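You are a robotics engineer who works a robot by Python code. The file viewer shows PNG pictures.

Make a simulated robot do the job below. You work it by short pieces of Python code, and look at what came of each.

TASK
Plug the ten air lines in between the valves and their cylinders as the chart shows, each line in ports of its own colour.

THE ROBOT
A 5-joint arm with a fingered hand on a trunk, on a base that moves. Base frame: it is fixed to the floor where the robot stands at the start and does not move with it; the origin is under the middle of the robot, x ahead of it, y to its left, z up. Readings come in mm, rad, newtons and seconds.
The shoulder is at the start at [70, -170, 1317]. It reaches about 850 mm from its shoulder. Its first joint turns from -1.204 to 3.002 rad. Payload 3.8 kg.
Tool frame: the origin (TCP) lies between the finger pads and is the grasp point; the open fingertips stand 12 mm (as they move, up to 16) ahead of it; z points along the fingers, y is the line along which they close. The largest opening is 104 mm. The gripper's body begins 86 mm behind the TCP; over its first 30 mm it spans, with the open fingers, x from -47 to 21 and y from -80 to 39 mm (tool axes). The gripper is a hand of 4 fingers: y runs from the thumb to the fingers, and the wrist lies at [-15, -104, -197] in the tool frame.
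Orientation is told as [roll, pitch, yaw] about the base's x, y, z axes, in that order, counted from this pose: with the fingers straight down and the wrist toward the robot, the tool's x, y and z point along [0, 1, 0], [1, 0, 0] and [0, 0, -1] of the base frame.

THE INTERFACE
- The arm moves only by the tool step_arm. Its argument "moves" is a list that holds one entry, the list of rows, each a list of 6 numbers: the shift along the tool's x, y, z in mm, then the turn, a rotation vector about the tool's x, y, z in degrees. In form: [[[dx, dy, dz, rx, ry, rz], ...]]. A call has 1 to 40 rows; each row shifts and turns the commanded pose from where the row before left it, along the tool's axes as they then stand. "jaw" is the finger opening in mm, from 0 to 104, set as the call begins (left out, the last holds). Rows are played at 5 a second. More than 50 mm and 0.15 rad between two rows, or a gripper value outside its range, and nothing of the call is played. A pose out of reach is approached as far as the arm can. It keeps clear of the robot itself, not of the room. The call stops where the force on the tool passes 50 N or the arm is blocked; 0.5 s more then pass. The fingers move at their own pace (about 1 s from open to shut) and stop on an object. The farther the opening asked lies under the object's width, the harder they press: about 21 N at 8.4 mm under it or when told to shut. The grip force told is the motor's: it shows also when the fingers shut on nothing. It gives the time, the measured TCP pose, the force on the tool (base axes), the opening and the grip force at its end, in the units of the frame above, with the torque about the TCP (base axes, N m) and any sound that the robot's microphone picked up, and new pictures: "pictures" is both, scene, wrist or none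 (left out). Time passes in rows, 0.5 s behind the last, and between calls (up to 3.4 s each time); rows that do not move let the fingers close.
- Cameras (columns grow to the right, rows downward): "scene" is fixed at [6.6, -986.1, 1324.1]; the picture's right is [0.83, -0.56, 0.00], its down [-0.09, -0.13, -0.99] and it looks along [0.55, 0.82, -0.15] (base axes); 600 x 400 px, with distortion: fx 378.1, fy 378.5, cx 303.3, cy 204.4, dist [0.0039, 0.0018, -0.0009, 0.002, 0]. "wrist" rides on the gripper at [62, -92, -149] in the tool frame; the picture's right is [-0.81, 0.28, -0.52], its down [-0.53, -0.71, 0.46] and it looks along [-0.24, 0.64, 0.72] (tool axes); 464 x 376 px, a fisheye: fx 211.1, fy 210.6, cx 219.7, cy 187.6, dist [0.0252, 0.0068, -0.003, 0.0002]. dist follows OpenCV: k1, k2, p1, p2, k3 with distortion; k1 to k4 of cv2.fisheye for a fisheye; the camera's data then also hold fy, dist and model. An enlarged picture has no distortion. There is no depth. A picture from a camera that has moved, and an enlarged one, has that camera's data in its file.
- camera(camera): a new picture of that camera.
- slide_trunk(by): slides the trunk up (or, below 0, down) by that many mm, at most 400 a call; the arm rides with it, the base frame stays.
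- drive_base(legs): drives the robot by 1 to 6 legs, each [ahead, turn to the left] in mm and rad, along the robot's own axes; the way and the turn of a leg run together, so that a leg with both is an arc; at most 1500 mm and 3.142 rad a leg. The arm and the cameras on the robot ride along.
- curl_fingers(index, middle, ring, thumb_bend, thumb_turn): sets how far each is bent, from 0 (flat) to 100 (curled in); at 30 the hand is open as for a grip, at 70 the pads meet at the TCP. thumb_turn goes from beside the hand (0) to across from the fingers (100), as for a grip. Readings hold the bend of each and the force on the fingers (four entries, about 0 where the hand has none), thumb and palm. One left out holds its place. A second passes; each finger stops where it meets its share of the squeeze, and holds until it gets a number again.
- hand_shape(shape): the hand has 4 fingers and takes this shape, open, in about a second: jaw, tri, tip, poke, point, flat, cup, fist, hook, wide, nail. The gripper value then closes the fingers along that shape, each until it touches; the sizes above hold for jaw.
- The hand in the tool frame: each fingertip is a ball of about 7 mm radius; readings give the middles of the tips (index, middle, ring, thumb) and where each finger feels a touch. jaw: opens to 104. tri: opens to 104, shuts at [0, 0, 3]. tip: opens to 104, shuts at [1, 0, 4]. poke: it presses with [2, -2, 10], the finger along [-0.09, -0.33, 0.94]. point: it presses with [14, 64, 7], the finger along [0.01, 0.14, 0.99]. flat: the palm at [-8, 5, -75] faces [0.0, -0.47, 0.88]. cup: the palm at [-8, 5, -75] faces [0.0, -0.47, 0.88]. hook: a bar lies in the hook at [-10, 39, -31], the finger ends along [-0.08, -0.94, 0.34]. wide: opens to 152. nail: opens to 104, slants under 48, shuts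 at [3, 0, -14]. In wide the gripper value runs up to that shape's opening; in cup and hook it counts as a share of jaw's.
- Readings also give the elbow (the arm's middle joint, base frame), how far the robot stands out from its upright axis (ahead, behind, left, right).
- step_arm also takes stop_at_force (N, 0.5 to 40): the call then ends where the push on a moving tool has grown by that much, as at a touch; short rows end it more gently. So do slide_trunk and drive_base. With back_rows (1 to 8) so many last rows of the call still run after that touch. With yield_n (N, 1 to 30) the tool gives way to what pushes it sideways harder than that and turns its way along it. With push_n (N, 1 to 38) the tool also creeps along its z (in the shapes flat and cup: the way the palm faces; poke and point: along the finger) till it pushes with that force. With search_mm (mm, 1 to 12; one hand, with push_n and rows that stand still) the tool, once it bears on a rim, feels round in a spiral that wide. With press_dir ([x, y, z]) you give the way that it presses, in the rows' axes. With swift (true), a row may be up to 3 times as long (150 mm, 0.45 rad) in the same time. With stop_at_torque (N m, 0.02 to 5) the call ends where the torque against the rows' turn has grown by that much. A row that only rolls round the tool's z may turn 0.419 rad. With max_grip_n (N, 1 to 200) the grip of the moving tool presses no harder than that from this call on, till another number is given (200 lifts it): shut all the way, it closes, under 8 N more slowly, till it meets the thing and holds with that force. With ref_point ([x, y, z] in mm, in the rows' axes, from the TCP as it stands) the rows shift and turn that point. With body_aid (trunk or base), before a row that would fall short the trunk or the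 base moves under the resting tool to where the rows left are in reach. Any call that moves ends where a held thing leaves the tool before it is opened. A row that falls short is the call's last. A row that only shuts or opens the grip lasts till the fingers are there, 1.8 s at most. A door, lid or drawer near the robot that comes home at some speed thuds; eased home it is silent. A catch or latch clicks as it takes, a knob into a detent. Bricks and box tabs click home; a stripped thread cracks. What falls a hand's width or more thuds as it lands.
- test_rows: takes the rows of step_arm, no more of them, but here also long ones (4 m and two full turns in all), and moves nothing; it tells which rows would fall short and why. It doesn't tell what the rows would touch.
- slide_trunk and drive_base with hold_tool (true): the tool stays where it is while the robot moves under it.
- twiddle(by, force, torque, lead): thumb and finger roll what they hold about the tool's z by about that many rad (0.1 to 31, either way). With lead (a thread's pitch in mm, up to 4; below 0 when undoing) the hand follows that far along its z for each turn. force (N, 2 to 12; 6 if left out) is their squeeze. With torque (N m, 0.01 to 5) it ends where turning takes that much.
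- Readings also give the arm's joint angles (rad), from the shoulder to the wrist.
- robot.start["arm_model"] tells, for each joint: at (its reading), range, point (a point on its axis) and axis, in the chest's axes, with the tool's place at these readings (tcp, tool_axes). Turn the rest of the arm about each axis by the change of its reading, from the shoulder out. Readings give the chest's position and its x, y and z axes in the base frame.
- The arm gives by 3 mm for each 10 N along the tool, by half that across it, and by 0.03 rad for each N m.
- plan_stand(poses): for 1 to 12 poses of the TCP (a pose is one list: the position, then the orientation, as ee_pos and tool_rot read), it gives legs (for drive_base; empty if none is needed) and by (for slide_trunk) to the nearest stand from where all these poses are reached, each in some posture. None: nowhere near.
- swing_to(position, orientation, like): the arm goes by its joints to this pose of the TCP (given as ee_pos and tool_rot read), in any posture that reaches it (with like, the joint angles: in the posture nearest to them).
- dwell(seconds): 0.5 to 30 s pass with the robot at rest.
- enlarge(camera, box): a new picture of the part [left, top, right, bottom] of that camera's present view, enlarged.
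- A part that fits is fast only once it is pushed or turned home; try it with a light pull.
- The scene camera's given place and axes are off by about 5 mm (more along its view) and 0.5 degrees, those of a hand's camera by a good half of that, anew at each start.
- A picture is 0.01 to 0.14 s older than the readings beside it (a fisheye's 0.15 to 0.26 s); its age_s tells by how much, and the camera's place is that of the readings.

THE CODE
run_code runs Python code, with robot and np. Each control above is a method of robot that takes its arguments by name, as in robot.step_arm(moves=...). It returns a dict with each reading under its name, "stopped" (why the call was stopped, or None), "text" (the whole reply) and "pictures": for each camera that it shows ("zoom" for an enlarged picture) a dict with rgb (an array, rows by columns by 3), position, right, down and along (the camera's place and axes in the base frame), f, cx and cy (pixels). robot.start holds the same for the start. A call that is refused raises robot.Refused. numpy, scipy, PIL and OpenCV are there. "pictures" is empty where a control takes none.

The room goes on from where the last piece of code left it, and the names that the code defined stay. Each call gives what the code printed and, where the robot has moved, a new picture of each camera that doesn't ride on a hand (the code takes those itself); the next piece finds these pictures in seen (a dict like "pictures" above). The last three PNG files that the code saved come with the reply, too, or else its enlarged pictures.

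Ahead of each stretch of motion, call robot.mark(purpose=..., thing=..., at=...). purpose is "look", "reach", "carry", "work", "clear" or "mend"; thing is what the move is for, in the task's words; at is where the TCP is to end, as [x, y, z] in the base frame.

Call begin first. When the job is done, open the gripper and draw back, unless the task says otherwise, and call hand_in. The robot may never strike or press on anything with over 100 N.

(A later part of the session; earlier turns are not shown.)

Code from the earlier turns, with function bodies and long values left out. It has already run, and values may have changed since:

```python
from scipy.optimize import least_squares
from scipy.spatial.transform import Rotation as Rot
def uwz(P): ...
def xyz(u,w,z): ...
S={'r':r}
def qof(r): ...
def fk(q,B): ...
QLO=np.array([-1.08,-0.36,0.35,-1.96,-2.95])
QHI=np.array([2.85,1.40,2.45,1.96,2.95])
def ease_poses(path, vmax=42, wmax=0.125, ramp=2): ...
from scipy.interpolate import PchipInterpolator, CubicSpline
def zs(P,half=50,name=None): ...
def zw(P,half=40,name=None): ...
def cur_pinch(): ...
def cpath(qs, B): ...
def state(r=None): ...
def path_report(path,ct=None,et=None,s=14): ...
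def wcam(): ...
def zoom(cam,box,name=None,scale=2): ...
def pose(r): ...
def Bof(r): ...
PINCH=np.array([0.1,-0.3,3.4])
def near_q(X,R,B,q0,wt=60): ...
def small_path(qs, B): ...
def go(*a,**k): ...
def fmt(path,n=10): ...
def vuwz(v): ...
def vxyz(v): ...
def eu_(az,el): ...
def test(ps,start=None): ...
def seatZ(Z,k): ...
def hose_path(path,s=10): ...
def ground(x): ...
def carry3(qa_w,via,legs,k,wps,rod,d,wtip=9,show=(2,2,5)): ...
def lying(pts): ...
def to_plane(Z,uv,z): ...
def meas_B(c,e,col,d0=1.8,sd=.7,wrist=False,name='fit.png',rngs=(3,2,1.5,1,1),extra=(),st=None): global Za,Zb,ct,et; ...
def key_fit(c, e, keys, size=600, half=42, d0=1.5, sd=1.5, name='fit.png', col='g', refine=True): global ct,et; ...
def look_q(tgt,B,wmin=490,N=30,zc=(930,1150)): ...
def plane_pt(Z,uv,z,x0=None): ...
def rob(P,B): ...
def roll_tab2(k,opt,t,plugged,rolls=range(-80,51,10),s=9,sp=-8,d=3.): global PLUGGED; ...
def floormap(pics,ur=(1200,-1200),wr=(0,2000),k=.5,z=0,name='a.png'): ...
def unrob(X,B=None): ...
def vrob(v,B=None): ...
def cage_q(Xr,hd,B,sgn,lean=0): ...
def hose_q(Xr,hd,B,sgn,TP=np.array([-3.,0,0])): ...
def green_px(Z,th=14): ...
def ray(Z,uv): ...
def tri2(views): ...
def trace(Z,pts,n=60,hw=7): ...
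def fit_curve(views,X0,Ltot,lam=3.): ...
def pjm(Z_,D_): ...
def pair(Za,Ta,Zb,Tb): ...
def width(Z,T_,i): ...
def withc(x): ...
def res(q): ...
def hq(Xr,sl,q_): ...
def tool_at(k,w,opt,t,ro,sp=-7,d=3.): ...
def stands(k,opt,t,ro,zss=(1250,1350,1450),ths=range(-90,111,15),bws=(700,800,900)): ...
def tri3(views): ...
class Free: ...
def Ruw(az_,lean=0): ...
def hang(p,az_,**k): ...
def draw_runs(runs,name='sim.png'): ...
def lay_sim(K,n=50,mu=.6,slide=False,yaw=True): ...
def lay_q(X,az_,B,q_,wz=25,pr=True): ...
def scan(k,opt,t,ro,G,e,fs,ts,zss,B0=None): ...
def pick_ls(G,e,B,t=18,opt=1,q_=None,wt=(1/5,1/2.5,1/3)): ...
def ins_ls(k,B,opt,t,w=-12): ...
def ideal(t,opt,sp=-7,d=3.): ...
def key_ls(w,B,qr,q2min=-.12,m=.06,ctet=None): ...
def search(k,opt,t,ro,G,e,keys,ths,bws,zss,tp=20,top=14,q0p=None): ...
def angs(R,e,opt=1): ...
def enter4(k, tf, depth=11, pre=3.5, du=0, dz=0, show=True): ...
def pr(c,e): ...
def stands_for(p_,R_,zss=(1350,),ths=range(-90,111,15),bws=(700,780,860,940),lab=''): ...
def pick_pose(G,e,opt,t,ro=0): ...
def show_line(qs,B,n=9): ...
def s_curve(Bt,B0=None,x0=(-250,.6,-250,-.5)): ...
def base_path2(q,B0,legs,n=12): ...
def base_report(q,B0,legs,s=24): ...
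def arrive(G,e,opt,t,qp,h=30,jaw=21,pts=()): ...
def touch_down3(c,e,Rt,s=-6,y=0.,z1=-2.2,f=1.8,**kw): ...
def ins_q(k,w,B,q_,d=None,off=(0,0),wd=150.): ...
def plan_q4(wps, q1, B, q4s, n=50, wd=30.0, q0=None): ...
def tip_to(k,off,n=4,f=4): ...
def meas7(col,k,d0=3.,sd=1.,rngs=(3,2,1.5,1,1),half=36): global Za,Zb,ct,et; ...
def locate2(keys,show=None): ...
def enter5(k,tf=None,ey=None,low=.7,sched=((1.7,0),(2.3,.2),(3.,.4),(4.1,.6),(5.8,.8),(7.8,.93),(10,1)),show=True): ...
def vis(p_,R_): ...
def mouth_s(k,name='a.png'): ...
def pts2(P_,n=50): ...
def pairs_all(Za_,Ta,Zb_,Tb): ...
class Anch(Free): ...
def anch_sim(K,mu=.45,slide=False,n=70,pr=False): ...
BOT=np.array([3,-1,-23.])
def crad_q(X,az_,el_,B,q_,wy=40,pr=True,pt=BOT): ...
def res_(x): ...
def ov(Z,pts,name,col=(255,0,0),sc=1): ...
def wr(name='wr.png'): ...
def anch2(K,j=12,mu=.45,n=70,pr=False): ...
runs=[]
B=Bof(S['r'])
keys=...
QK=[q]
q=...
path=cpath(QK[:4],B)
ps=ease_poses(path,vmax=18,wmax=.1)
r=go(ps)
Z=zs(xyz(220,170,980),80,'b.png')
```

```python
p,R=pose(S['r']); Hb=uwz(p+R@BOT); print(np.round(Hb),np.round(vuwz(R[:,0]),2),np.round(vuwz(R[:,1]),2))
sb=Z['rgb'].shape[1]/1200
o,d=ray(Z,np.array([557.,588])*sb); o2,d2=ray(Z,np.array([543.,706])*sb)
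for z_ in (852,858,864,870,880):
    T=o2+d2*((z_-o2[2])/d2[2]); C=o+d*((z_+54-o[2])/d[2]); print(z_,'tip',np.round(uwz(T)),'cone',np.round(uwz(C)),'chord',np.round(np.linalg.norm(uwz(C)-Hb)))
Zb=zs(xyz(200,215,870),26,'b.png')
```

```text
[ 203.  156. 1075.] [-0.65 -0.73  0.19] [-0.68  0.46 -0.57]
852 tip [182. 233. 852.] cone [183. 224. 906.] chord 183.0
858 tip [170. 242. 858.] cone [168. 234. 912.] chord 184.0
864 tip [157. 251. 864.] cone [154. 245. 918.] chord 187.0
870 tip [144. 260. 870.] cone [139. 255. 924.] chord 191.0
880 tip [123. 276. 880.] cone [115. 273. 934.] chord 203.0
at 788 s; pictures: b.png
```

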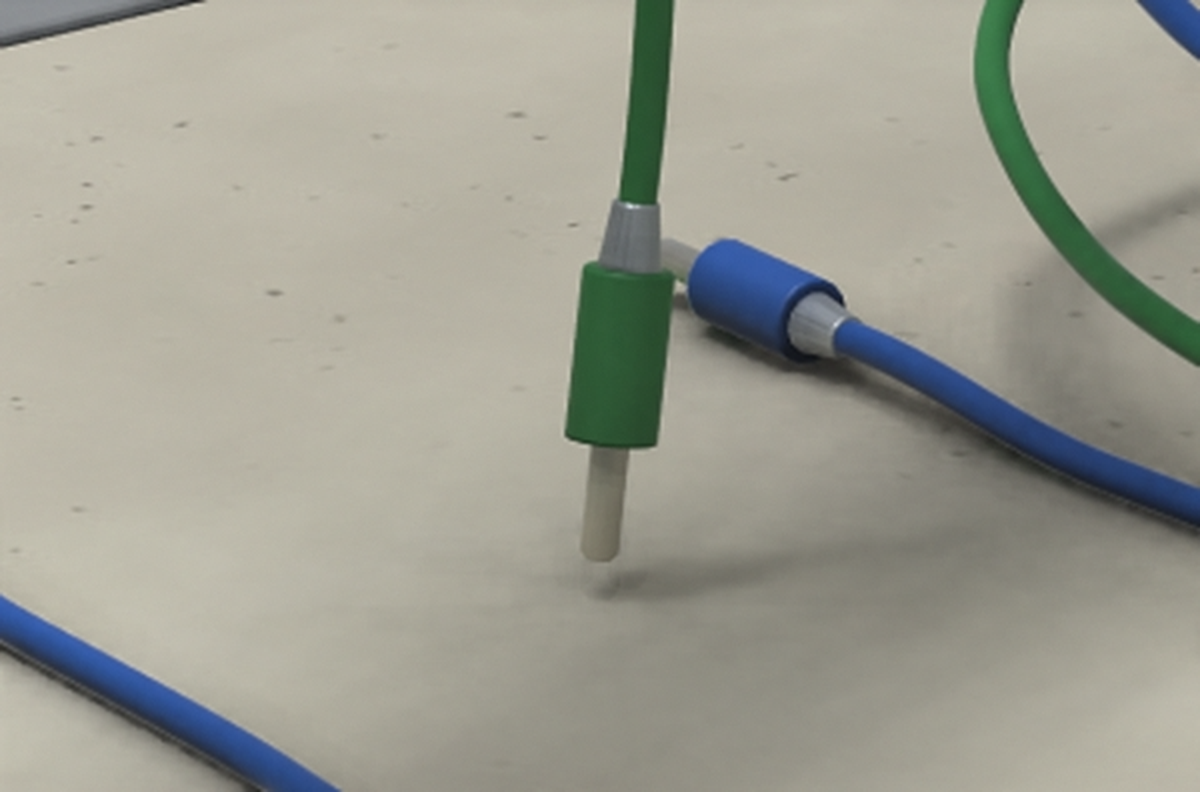

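```python
def anch3(K,j=12,mu=.45,n=70,pr=False,kink=0.):
    a=np.r_[0,np.cumsum(np.r_[17.7,13,24.,np.full(24,433/24),24.,13,17.7])]
    L1=np.array([(178,237,852),(178,229,906),(183,213,990),(194,182,1048),(203,156,1068)],float); L2=np.array([(203,156,1068),(160,125,1020),(100,90,950),(56,66,910),(46,37,906.4)],float)
    def rs(L,s): d=np.r_[0,np.cumsum(np.linalg.norm(np.diff(L,axis=0),axis=1))]; return PchipInterpolator(d/d[-1],L)(s)
    X=np.zeros((len(a),3)); X[:j+1]=rs(L1,a[:j+1]/a[j]); X[j:-3]=rs(L2,(a[j:-3]-a[j])/(a[-4]-a[j])); X[-4:]=[(46,37,906.4),(46,13,906.4),(46,0,906.4),(46,-17.7,906.4)]
    f=Anch(X,mu=mu); f.j=j; K=np.array([(203,156,1060)]+list(K),float); f.N[0]=600
    d=np.r_[0,np.cumsum(np.linalg.norm(np.diff(K,axis=0),axis=1))]; g_=PchipInterpolator(d/d[-1],K); sh=[]
    for i,s_ in enumerate(np.linspace(0,1,n)):
        p_=g_(s_); f.step(p_,None,top=-8)
        if i%6==0: sh.append(f.x.copy())
        if pr and i%6==0: print('    ',np.round(p_),'d',round(np.linalg.norm(p_-[46,37,906.4])),'ring',np.round(f.x[j]),'plug',np.round(f.x[2]),'tip',np.round(f.x[0]),'hose az',round(np.degrees(np.arctan2(*(f.x[f.j+1]-f.x[f.j-1])[1::-1]))))
    for _ in range(8): f.step(g_(1),None,cage=False)
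    e_=f.x[1]-f.x[2]; print('  plug',np.round(f.x[2]),'az',round(np.degrees(np.arctan2(e_[1],e_[0])))); sh.append(f.x.copy()); return sh
runs=[]
KA=[(150,190,1060),(95,215,1045),(75,215,1000),(120,210,950),(195,205,905)]
runs.append(('a',anch3(KA,pr=True))); runs.append(('a1',anch3(KA,mu=1.)))
runs.append(('b',anch3([(150,190,1060),(120,205,1030),(140,205,980),(200,200,905)],mu=.8)))
draw_runs(runs)
B=Bof(S['r']); q=qof(S['r'])
for k_ in KA: q=crad_q(k_,-140,-10,B,q,wy=15)
```

```text
[ 203.  156. 1060.] d 250 ring [ 202.  157. 1051.] plug [282. 206. 900.] tip [288. 211. 871.] hose az -158
     [ 179.  173. 1060.] d 244 ring [ 179.  173. 1052.] plug [278. 199. 906.] tip [288. 201. 877.] hose az -166
     [ 155.  187. 1060.] d 241 ring [ 156.  189. 1052.] plug [251. 222. 906.] tip [260. 225. 877.] hose az -161
     [ 128.  202. 1057.] d 238 ring [ 129.  204. 1051.] plug [219. 248. 903.] tip [227. 252. 873.] hose az -154
     [ 102.  214. 1049.] d 234 ring [ 104.  217. 1043.] plug [185. 268. 892.] tip [192. 272. 862.] hose az -148
     [  85.  215. 1032.] d 221 ring [  86.  218. 1029.] plug [174. 267. 881.] tip [182. 271. 852.] hose az -153
     [  75.  215. 1002.] d 204 ring [  75.  219. 1002.] plug [193. 271. 879.] tip [205. 280. 852.] hose az -164
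     [ 85. 214. 979.] d 195 ring [ 87. 218. 978.] plug [223. 278. 873.] tip [242. 291. 852.] hose az -169
     [110. 211. 958.] d 192 ring [111. 216. 957.] plug [257. 282. 867.] tip [278. 298. 852.] hose az -174
     [132. 209. 940.] d 195 ring [134. 214. 939.] plug [285. 284. 863.] tip [308. 302. 852.] hose az -176
     [156. 207. 925.] d 203 ring [158. 212. 922.] plug [312. 287. 859.] tip [335. 306. 852.] hose az -176
     [181. 206. 911.] d 216 ring [184. 210. 908.] plug [341. 291. 859.] tip [364. 310. 852.] hose az -172
  plug [367. 297. 856.] az 18
  plug [216. 275. 856.] az 147
  plug [298. 279. 856.] az 106
   [ 152.  189. 1058.] az -140 el 15 roll -34 [ 0.23  0.27  1.74 -1.93  2.87] [158. 174.  99.]
   [  97.  214. 1042.] az -138 el 19 roll -28 [ 0.11  0.36  1.8  -1.93  2.86] [184. 161.  99.]
   [ 76. 214. 997.] az -133 el 14 roll -18 [ 0.18  0.35  1.55 -1.93  2.74] [173. 121.  99.]
   [120. 210. 950.] az -139 el -9 roll 3 [ 0.76  0.25  0.38 -1.85  2.61] [62. 88. 99.]
   [195. 206. 905.] az -137 el -5 roll -9 [ 0.73  0.14  0.38 -1.59  2.74] [79. 35. 99.]
at 788 s; pictures: sim.png
```

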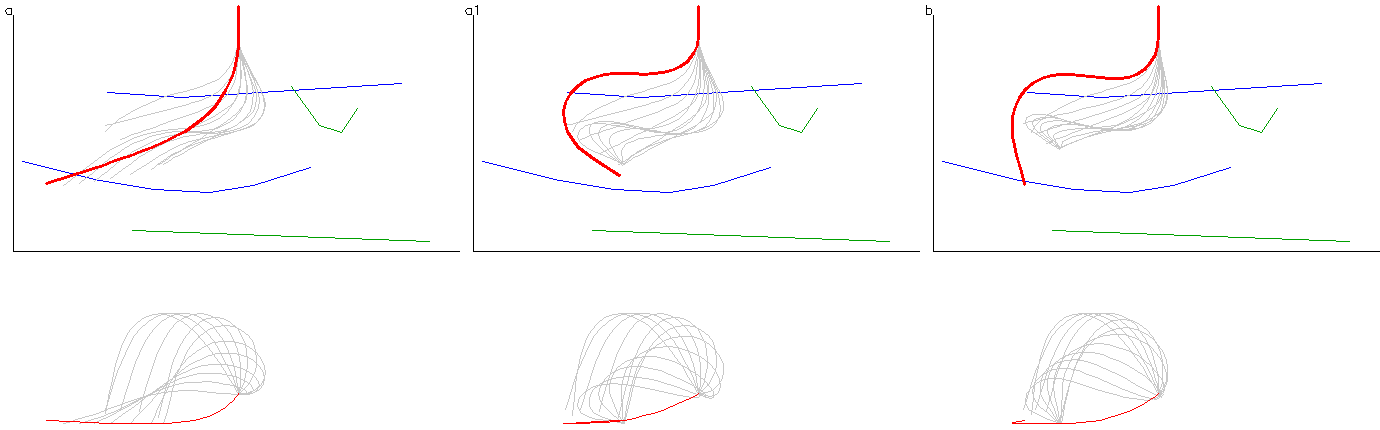

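```python
Zb=zs(xyz(203,156,1070),24,'b.png'); Za=zw(cur_pinch(),36,'a.png'); r=S['r']; print(r['fingertips'],r['bend'])
```

```text
[[2.9, 7.1, -10.0], [-8.7, -2.8, -59.1], [-25.1, -3.7, -65.5], [2.6, -1.3, -19.4]] [74.0, 100.0, 100.0, 100.0, 100.0]
at 788 s; pictures: b.png, a.png
```

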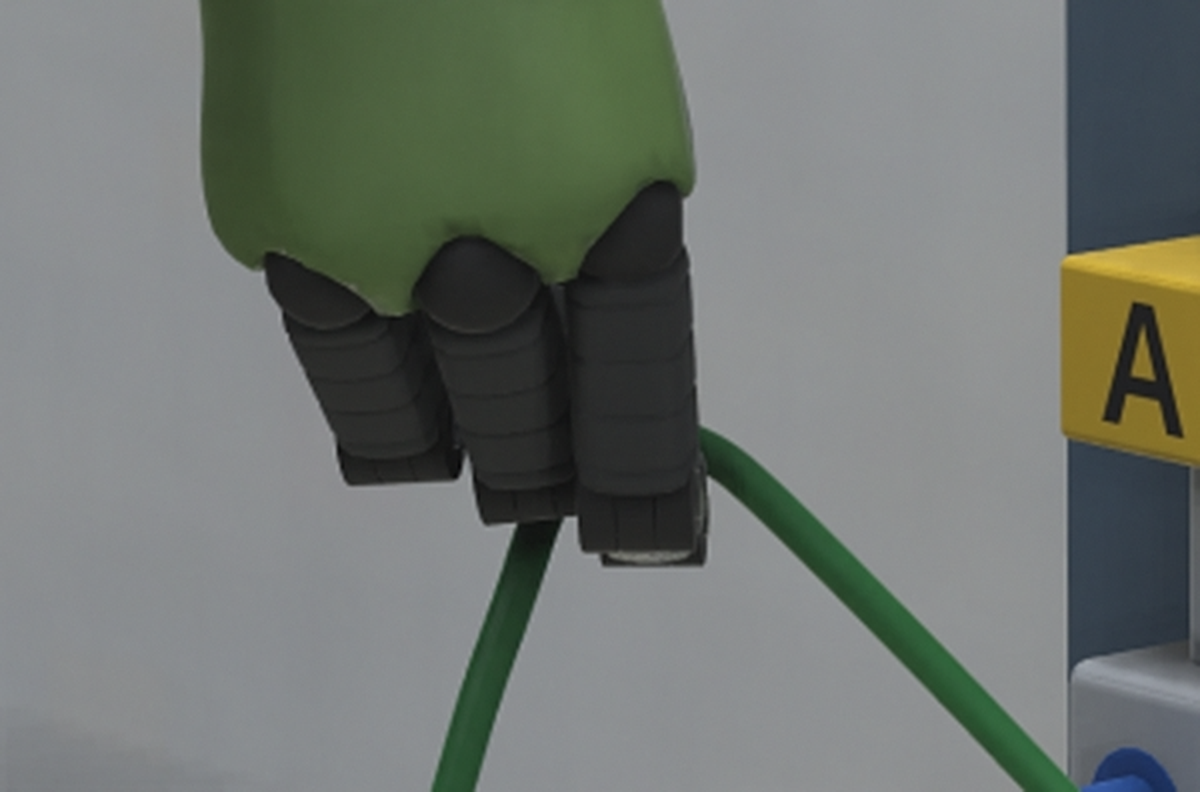

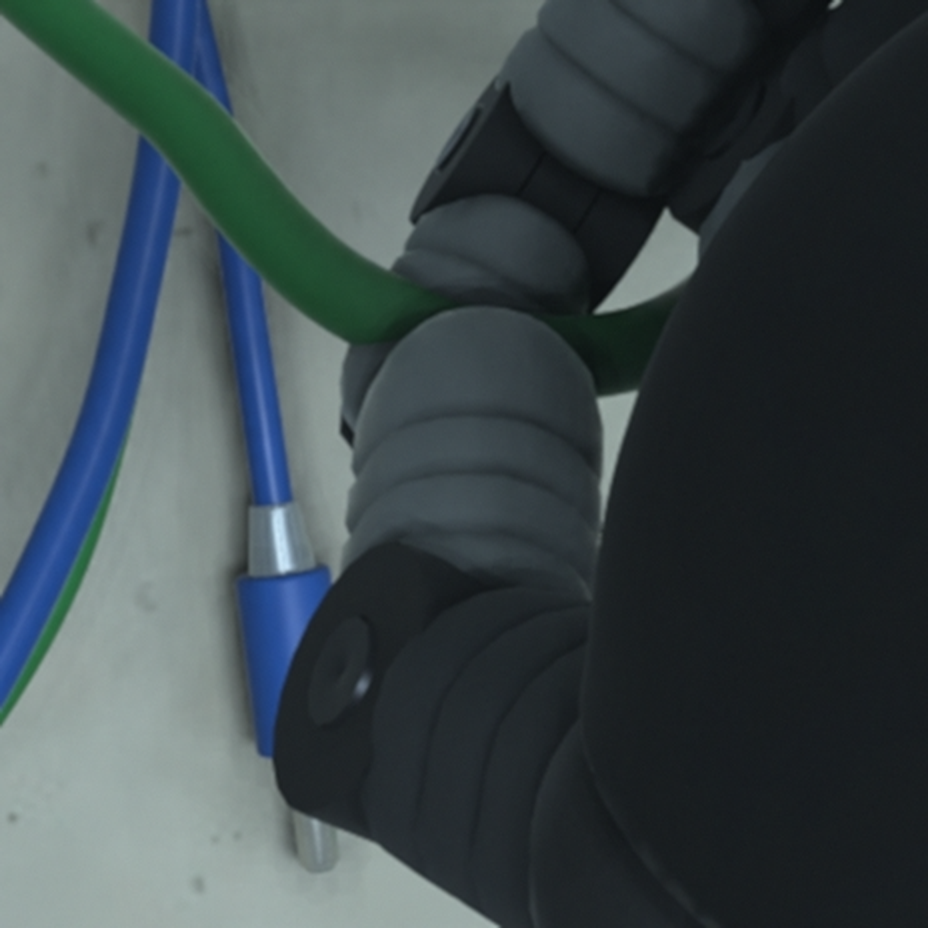

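```python
def crad_path(K,B,n=40,wy=8,wq=12.):
    # ring floor on a smooth curve; K rows: u,w,z,az,el
    q=qof(S['r']); p,R=fk(q,B); x_=vuwz(R[:,0]); K=np.array([np.r_[uwz(p+R@BOT),np.degrees(np.arctan2(x_[1],x_[0])),np.degrees(np.arcsin(x_[2]))]]+[list(k) for k in K],float)
    d=np.r_[0,np.cumsum(np.linalg.norm(np.diff(K[:,:3],axis=0),axis=1)+.5*abs(np.diff(K[:,3])))]; f=PchipInterpolator(d/d[-1],K); Q=[q]; lo=QLO+.03; lo[1]=-.13; hi=QHI-.04
    for s in np.linspace(0,1,n)[1:]:
        k=f(s); h=vxyz(eu_(k[3],k[4])); qq=q
        def res(q): p,R=fk(q,B); return np.r_[p+R@BOT-xyz(*k[:3]),(R[:,0]-h)*20,R[2,1]*wy*s,wq*(q-qq)]
        q=least_squares(res,np.clip(q,lo+.001,hi-.001),bounds=(lo,hi)).x; Q.append(q)
    crad_path.Q=Q=np.array(Q); out=[fk(q,B) for q in Q]; pm,Rm=pose(S['r']); dp=pm-out[0][0]; dR=Rot.from_matrix(Rm@out[0][1].T).as_rotvec()
    for q,(p,R) in list(zip(Q,out))[::max(1,n//8)]+[(Q[-1],out[-1])]:
        x_=vuwz(R[:,0]); print('  ',np.round(uwz(p+R@BOT)),'az',round(np.degrees(np.arctan2(x_[1],x_[0]))),'el',round(np.degrees(np.arcsin(x_[2]))),'roll',round(np.degrees(np.arcsin(R[2,1]))),np.round(q,2),'d2g',round(np.linalg.norm(uwz(p+R@BOT)-[46,37,906])))
    return [(a+dp*(1-i/(n-1)),Rot.from_rotvec(dR*(1-i/(n-1))).as_matrix()@b) for i,(a,b) in enumerate(out)]
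B=Bof(S['r'])
path=crad_path([(185,162,1060,-135,10),(130,190,1042,-135,10),(85,210,1005,-135,8),(62,220,960,-135,0)],B); path_report(path,s=2); hose_path(path,2)
ps=ease_poses(path,vmax=18,wmax=.1); print(len(ps),test(ps))
```

```text
[ 203.  156. 1075.] az -132 el 11 roll -35 [ 0.39  0.2   1.6  -1.93  2.71] d2g 259
   [ 185.  162. 1060.] az -135 el 11 roll -33 [ 0.37  0.22  1.58 -1.93  2.76] d2g 242
   [ 163.  173. 1052.] az -135 el 13 roll -31 [ 0.31  0.25  1.62 -1.93  2.76] d2g 231
   [ 140.  185. 1046.] az -135 el 15 roll -30 [ 0.25  0.29  1.67 -1.93  2.77] d2g 224
   [ 119.  195. 1035.] az -134 el 16 roll -27 [ 0.21  0.32  1.68 -1.93  2.77] d2g 217
   [  99.  204. 1020.] az -134 el 15 roll -24 [ 0.18  0.34  1.64 -1.93  2.76] d2g 209
   [  82.  211. 1001.] az -133 el 14 roll -19 [ 0.18  0.35  1.56 -1.93  2.74] d2g 202
   [ 70. 217. 980.] az -132 el 11 roll -15 [ 0.21  0.35  1.44 -1.93  2.7 ] d2g 196
   [ 62. 220. 960.] az -132 el 7 roll -10 [ 0.27  0.34  1.28 -1.93  2.65] d2g 191
min clr wall 127 table 92 plugs 99
   hand-hose {}
14 every row is in reach
fingertips at the last pose, as now bent (base frame): [[645.0, -37.0, 947.0], [632.0, -26.0, 996.0], [617.0, -16.0, 999.0], [647.0, -31.0, 958.0]]
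at 788 s; pictures: scene
```

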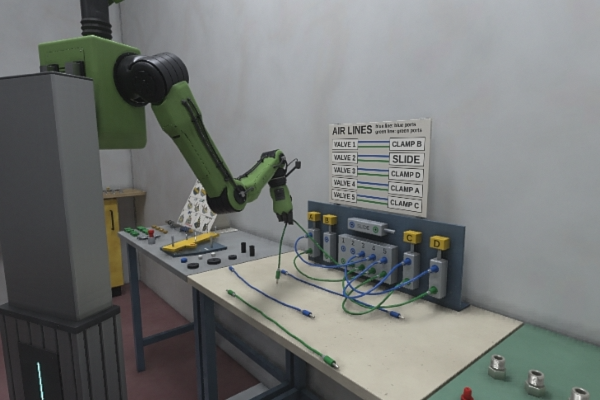

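```python
r=go([pose(S['r'])],jaw=4,check=False); print(r['stopped']); state(); Z=zs(xyz(220,170,980),80,'b.png'); Za=zw(cur_pinch(),36,'a.png')
```

```text
t 788.6 stop: None uwz [ 211.9   147.36 1055.67] F(u,w,z) [-0.97 -0.6  -0.3 ] w 7.0 gf 0.1 q [ 0.39  0.2   1.6  -1.93  2.7 ] zs 1478.6 {}
   err(u,w,z) [0.21 0.35 0.49] deg [ 0.   -0.03  0.15] 1 rows
None
   tips [3.3, 11.9, -12.2] [2.2, -9.4, -15.2] ff [0.1, 0.0, 0.1, 0.1, 0.0, 0.0] bend [74.0, 93.0, 95.0, 50.0, 100.0] touch None T [0.03, 0.0, 0.03]
at 789 s; pictures: scene, b.png, a.png
```

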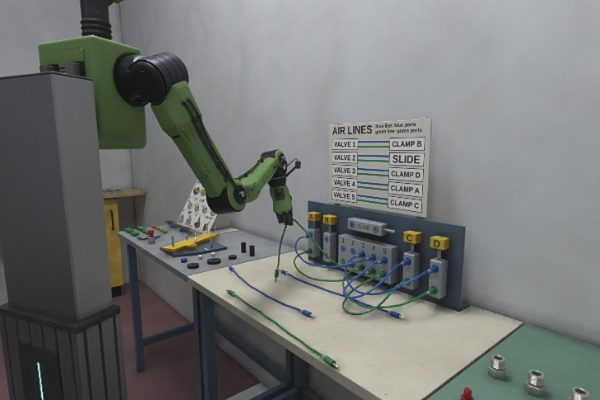

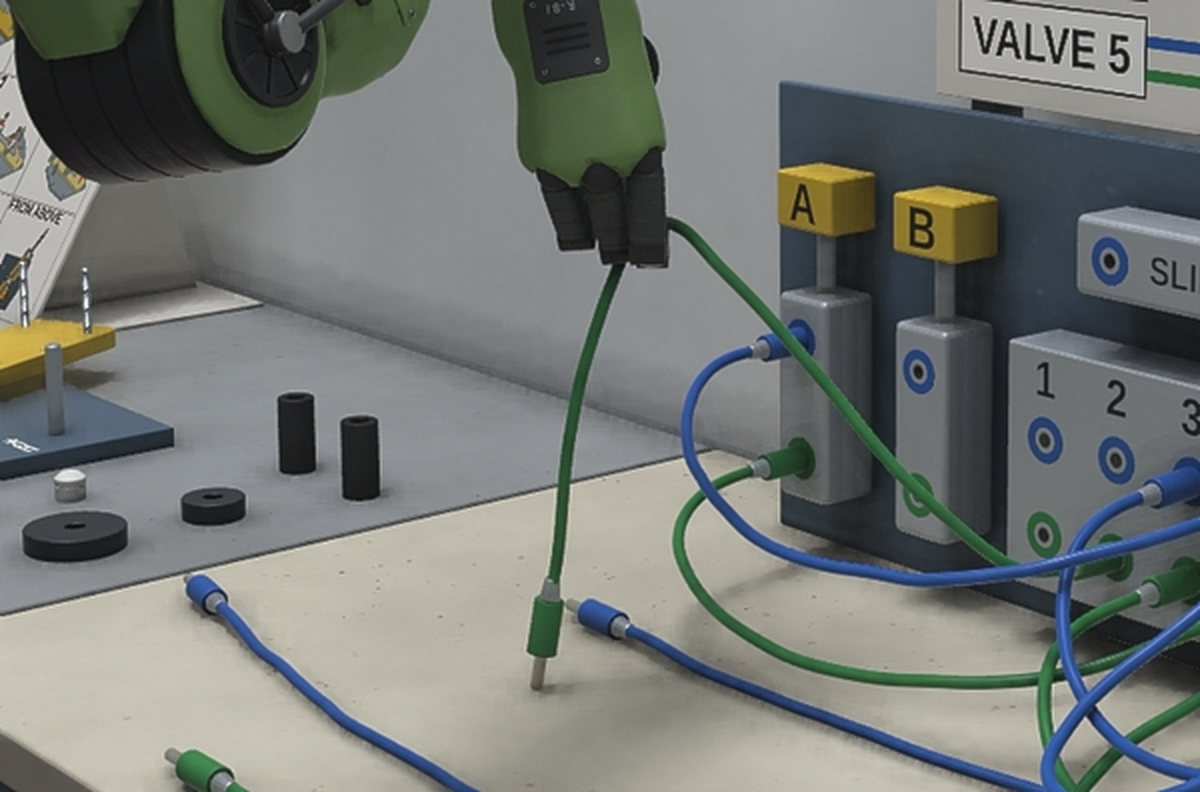

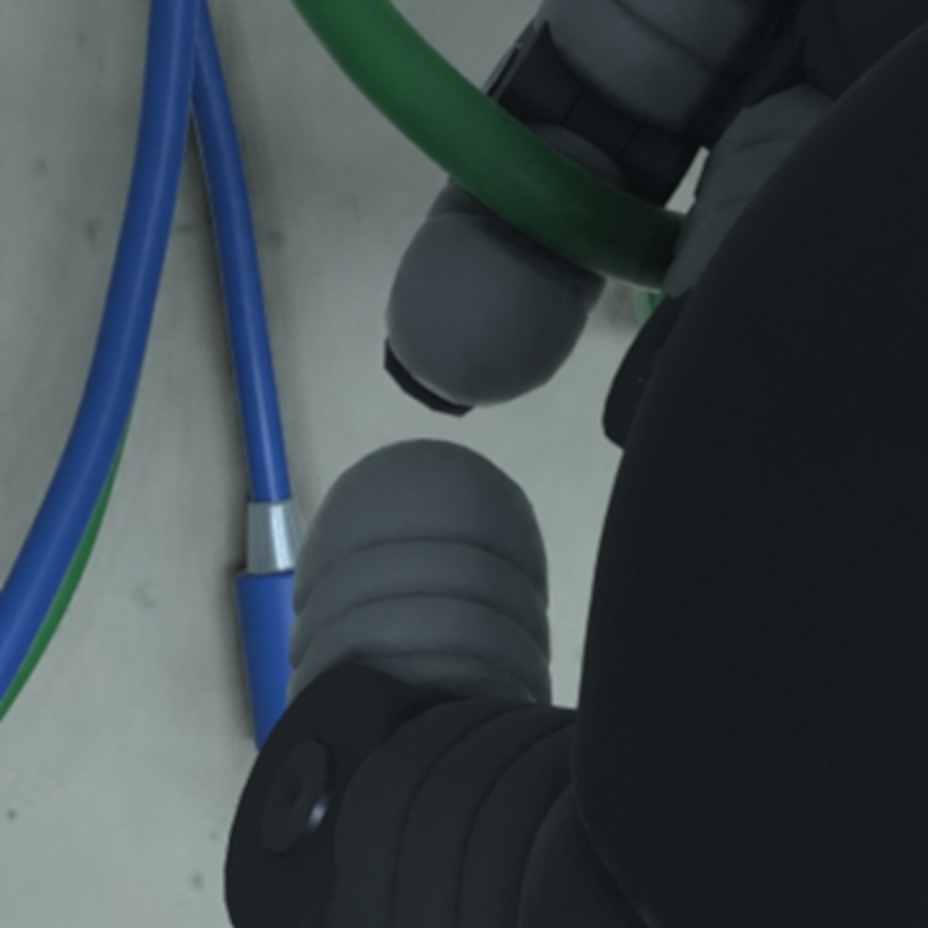

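```python
B=Bof(S['r'])
path=crad_path([(180,165,1062,-135,10),(130,190,1042,-135,10),(85,208,1005,-135,8),(62,215,955,-135,0)],B); path_report(path,s=2)
ps=ease_poses(path,vmax=18,wmax=.1); r=go(ps); print(r['stopped']); state(); Z=zs(xyz(160,200,920),80,'b.png'); wr()
```

```text
[ 203.  156. 1075.] az -132 el 11 roll -35 [ 0.39  0.2   1.6  -1.93  2.7 ] d2g 260
   [ 183.  164. 1063.] az -135 el 12 roll -33 [ 0.35  0.23  1.61 -1.93  2.76] d2g 244
   [ 161.  174. 1054.] az -135 el 13 roll -32 [ 0.3   0.26  1.64 -1.93  2.76] d2g 232
   [ 138.  186. 1046.] az -135 el 15 roll -30 [ 0.24  0.29  1.67 -1.93  2.77] d2g 224
   [ 117.  196. 1034.] az -134 el 16 roll -27 [ 0.21  0.32  1.67 -1.93  2.76] d2g 216
   [  96.  204. 1018.] az -134 el 15 roll -23 [ 0.19  0.34  1.62 -1.93  2.75] d2g 207
   [ 81. 209. 999.] az -133 el 14 roll -19 [ 0.19  0.35  1.53 -1.93  2.73] d2g 199
   [ 69. 213. 976.] az -133 el 10 roll -13 [ 0.24  0.35  1.38 -1.93  2.69] d2g 191
   [ 62. 215. 955.] az -133 el 5 roll -7 [ 0.33  0.34  1.16 -1.93  2.63] d2g 185
min clr wall 110 table 88 plugs 99
t 793.1 stop: None uwz [ 61.08 212.95 930.44] F(u,w,z) [0.47 0.65 0.3 ] w 4.5 gf 0.1 q [ 0.33  0.34  1.15 -1.92  2.63] zs 1480.1 {}
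   err(u,w,z) [-3.08 -1.52 -1.36] deg [ 0.02 -0.26  0.21] 15 rows
None
   tips [4.8, 10.5, -13.0] [2.2, -9.4, -15.2] ff [0.0, 0.0, 0.1, 0.0, 0.0, 0.0] bend [74.0, 93.0, 95.0, 50.0, 100.0] touch None T [-0.03, 0.01, -0.02]
at 794 s; pictures: scene, b.png, wr.png
```

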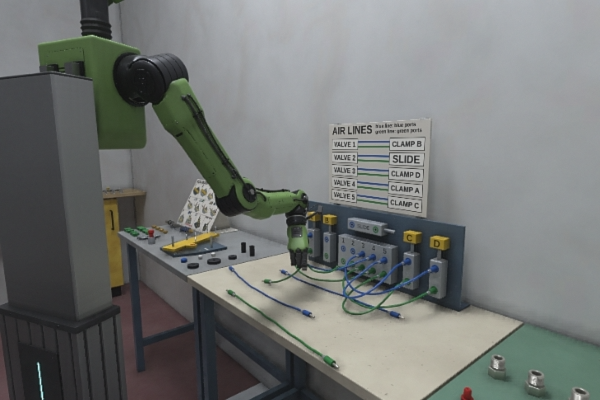

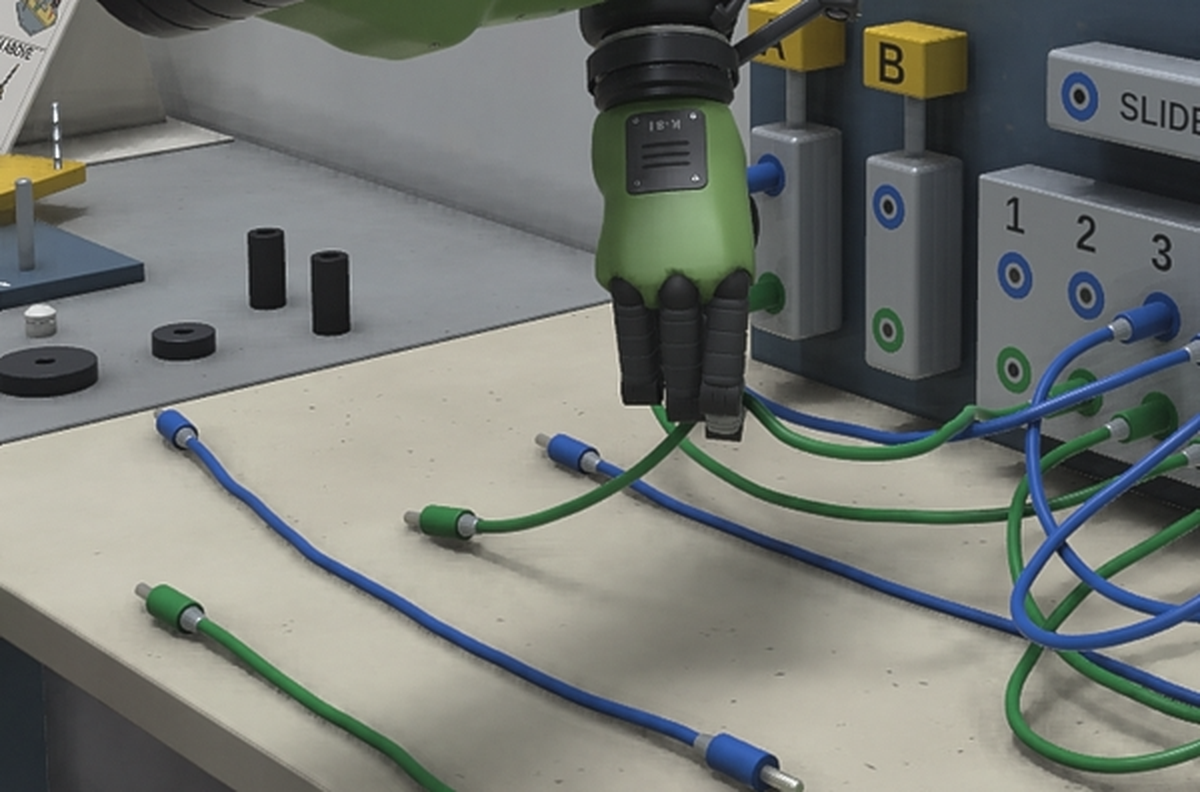

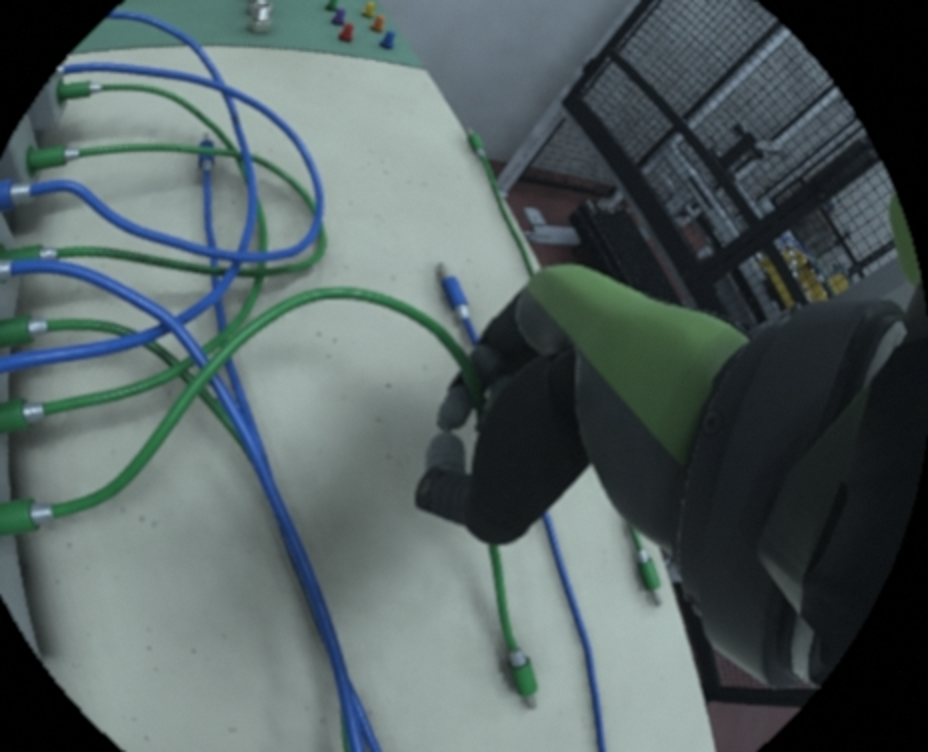

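```python
sb=Z['rgb'].shape[1]/1200; Wc=wcam()
X,e_=tri3([(Wc,(524/2,678/2)),(Z,(441*sb,521*sb))]); T,e2=tri3([(Wc,(531/2,705/2)),(Z,(405*sb,517*sb))]); print(np.round(uwz(X)),e_,np.round(uwz(T)),e2)
B=Bof(S['r'])
path=crad_path([(110,205,940,-140,0),(170,200,915,-145,-5)],B); path_report(path,s=5); hose_path(path,5); hose_path(path[-2:],60)
ps=ease_poses(path,vmax=18,wmax=.1); print(len(ps),test(ps))
```

```text
[214. 251. 858.] 0.8777214640382462 [240. 253. 852.] 0.24848478229554596
   [ 59. 214. 954.] az -133 el 5 roll -7 [ 0.33  0.34  1.15 -1.92  2.63] d2g 183
   [ 73. 211. 950.] az -135 el 4 roll -8 [ 0.37  0.32  1.09 -1.91  2.66] d2g 181
   [ 88. 208. 947.] az -137 el 3 roll -7 [ 0.42  0.29  1.01 -1.9   2.69] d2g 181
   [102. 206. 943.] az -138 el 2 roll -7 [ 0.48  0.27  0.91 -1.88  2.71] d2g 182
   [116. 204. 938.] az -140 el 1 roll -6 [ 0.53  0.25  0.81 -1.86  2.74] d2g 184
   [130. 203. 933.] az -141 el 0 roll -6 [ 0.58  0.23  0.71 -1.82  2.76] d2g 188
   [145. 202. 927.] az -142 el -1 roll -6 [ 0.64  0.21  0.6  -1.76  2.78] d2g 193
   [159. 201. 921.] az -143 el -2 roll -7 [ 0.69  0.19  0.49 -1.7   2.8 ] d2g 199
   [170. 200. 915.] az -143 el -2 roll -8 [ 0.73  0.17  0.4  -1.64  2.82] d2g 205
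min clr wall 75 table 47 plugs 99
   hand-hose {}
   hand-hose {'4bAb': (9, 9, 136, 0)}
9 every row is in reach
fingertips at the last pose, as now bent (base frame): [[648.0, 74.0, 906.0], [646.0, 89.0, 942.0], [636.0, 102.0, 952.0], [660.0, 88.0, 911.0]]
at 794 s; pictures: scene
```

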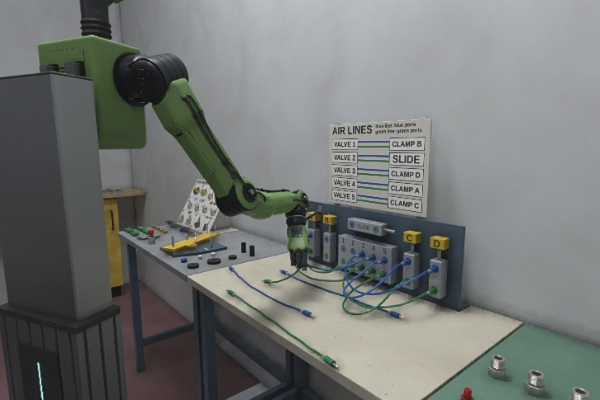

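```python
path=crad_path([(110,195,942,-143,0),(190,187,918,-146,-5)],B); path_report(path,s=5); hose_path(path,5); hose_path(path[-2:],60)
ps=ease_poses(path,vmax=18,wmax=.1); r=go(ps); print(r['stopped']); state(); Z=zs(xyz(260,200,900),70,'b.png'); wr()
```

```text
[ 59. 214. 954.] az -133 el 5 roll -7 [ 0.33  0.34  1.15 -1.92  2.63] d2g 183
   [ 74. 206. 950.] az -136 el 5 roll -8 [ 0.39  0.32  1.06 -1.9   2.68] d2g 177
   [ 90. 200. 947.] az -139 el 3 roll -7 [ 0.47  0.29  0.93 -1.88  2.72] d2g 174
   [106. 196. 943.] az -141 el 2 roll -6 [ 0.55  0.27  0.79 -1.85  2.76] d2g 174
   [123. 193. 939.] az -143 el 1 roll -6 [ 0.61  0.24  0.68 -1.81  2.78] d2g 177
   [140. 191. 934.] az -143 el 0 roll -7 [ 0.67  0.22  0.57 -1.75  2.8 ] d2g 182
   [157. 189. 929.] az -144 el -1 roll -8 [ 0.72  0.2   0.47 -1.69  2.82] d2g 189
   [175. 187. 923.] az -144 el -1 roll -9 [ 0.76  0.17  0.38 -1.61  2.84] d2g 199
   [190. 187. 918.] az -144 el -1 roll -11 [ 0.76  0.15  0.38 -1.58  2.85] d2g 208
min clr wall 67 table 49 plugs 99
   hand-hose {'4bAb': (6, 8, 143, 28)}
   hand-hose {'4bAb': (6, 8, 126, 0)}
t 796.0 stop: None uwz [197.28 188.19 895.97] F(u,w,z) [ 0.5  -0.05  0.3 ] w 4.5 gf 0.0 q [ 0.74  0.15  0.41 -1.6   2.87] zs 1480.1 {}
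   err(u,w,z) [2.54 1.92 0.61] deg [-0.13 -0.05 -0.39] 10 rows
None
   tips [3.6, 9.3, -14.0] [2.2, -9.4, -15.2] ff [0.0, 0.1, 0.0, 0.0, 0.1, 0.1] bend [75.0, 93.0, 95.0, 50.0, 100.0] touch None T [-0.04, 0.02, -0.01]
at 796 s; pictures: scene, b.png, wr.png
```

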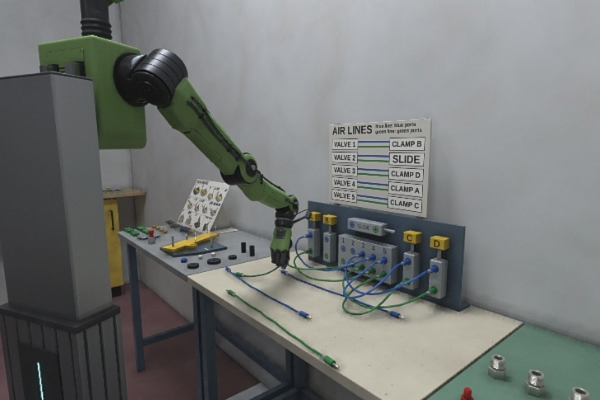

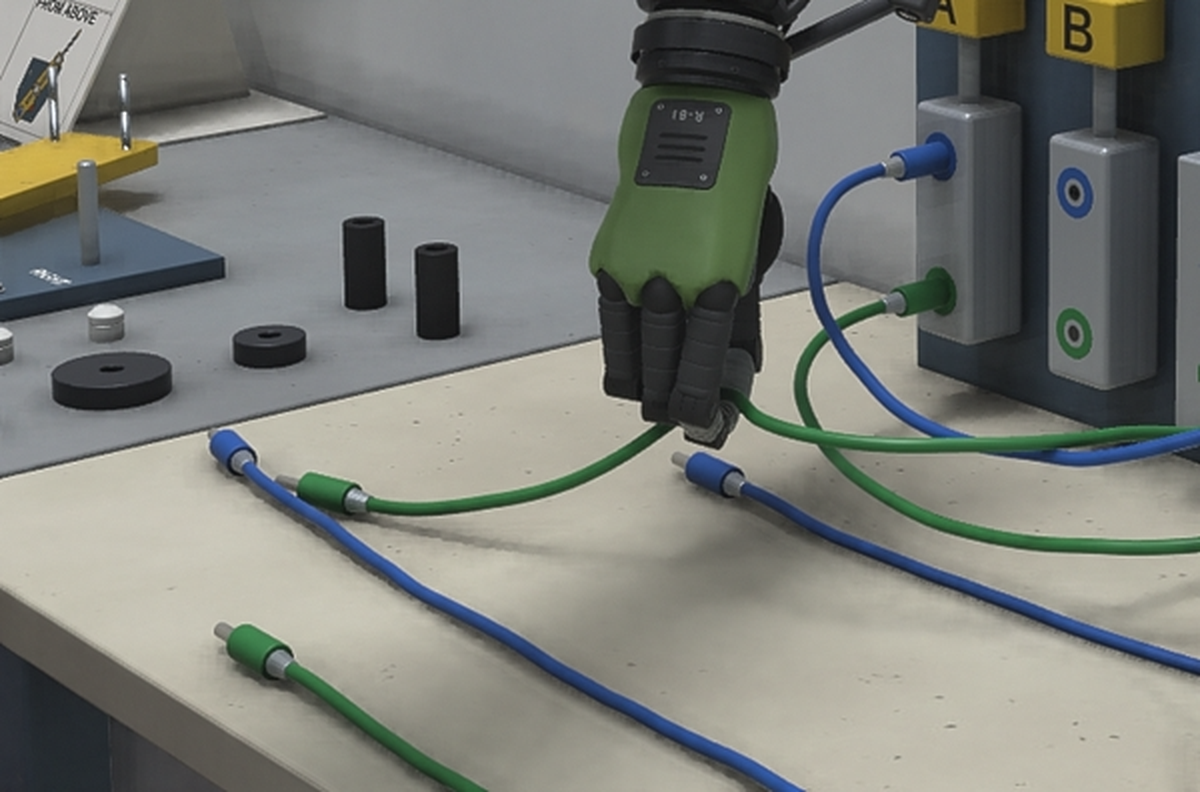

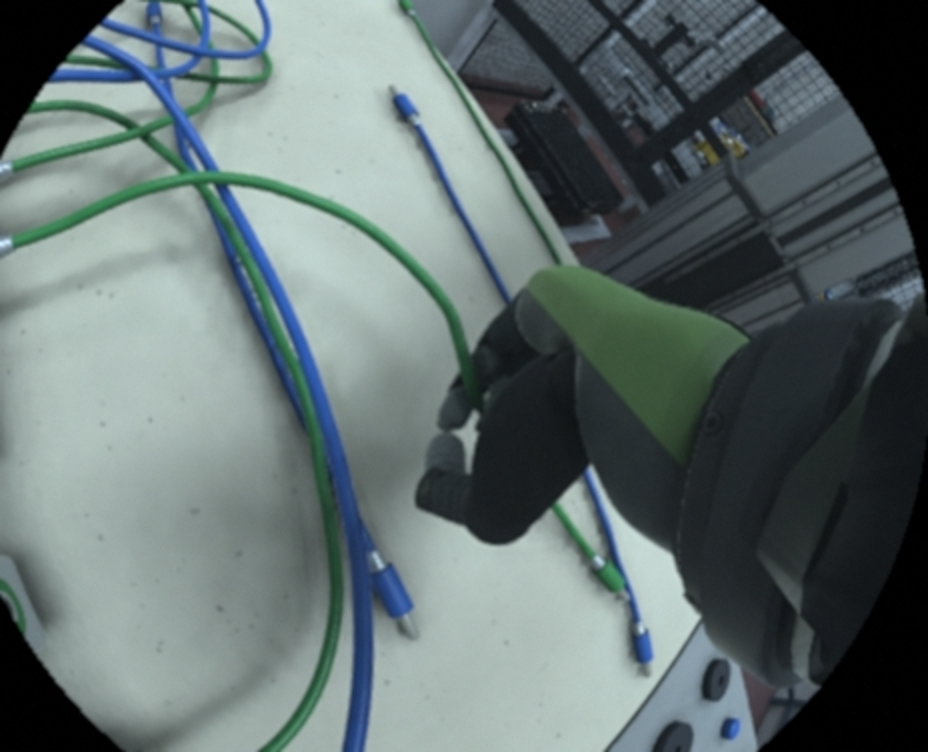

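```python
B=Bof(S['r']); q=qof(S['r']); p,R=pose(S['r'])
q2=near_q(p+R@PINCH+vxyz((0,10,4)),R,B,q)
pp=small_path([q2],B); ps=[pp[0]]*4
r=go(ps,jaw=84,max_grip_n=16); print(r['stopped']); state(); Z=zs(xyz(260,200,900),70,'b.png'); wr()
```

```text
t 797.3 stop: None uwz [193.91 198.01 901.36] F(u,w,z) [ 0.48  0.75 -0.5 ] w 80.4 gf 0.1 q [ 0.64  0.14  0.63 -1.71  2.87] zs 1480.1 {}
   err(u,w,z) [-3.22 -0.17  1.42] deg [-0.01 -0.18  0.28] 4 rows
None
   tips [-0.1, 48.8, 3.6] [1.1, -49.4, 2.8] ff [0.0, 0.0, 0.0, 0.0, 0.0, 0.1] bend [37.0, 93.0, 95.0, 39.0, 98.0] touch None T [0.03, -0.01, 0.0]
at 797 s; pictures: scene, b.png, wr.png
```

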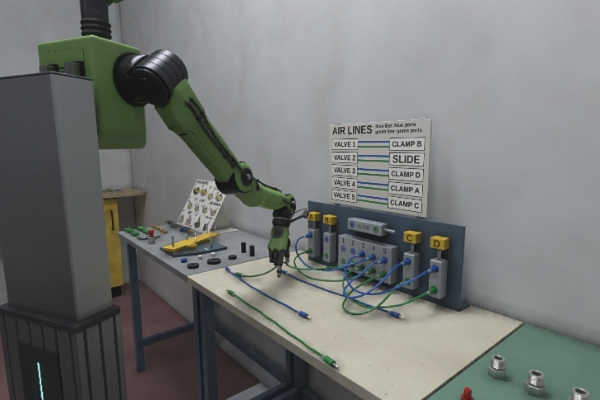

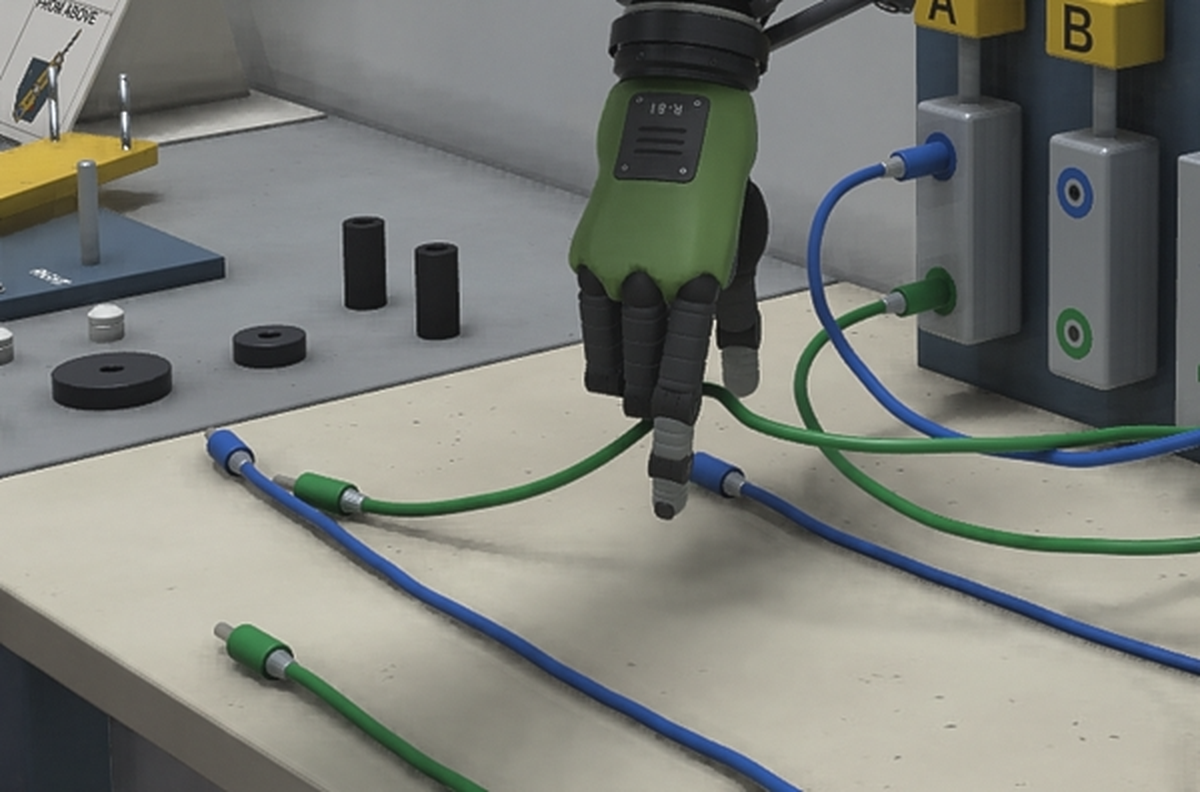

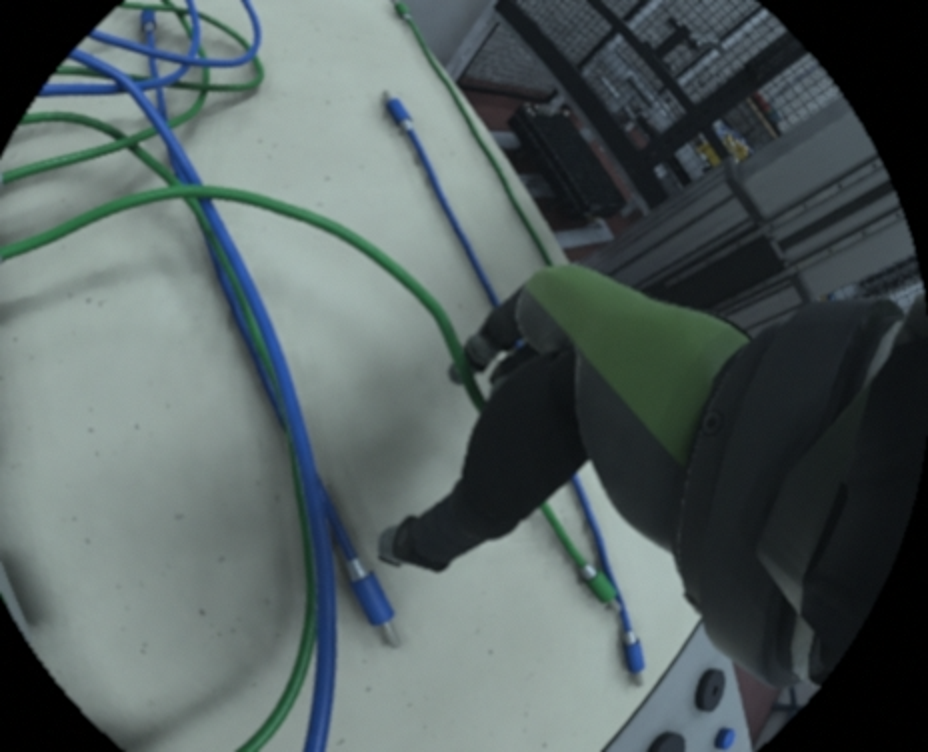

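```python
Zb=zs(xyz(192,197,915),24,'b.png'); Za=zoom('wrist',[195,140,275,220],'a.png')
```

```text
at 797 s; pictures: b.png, a.png
```

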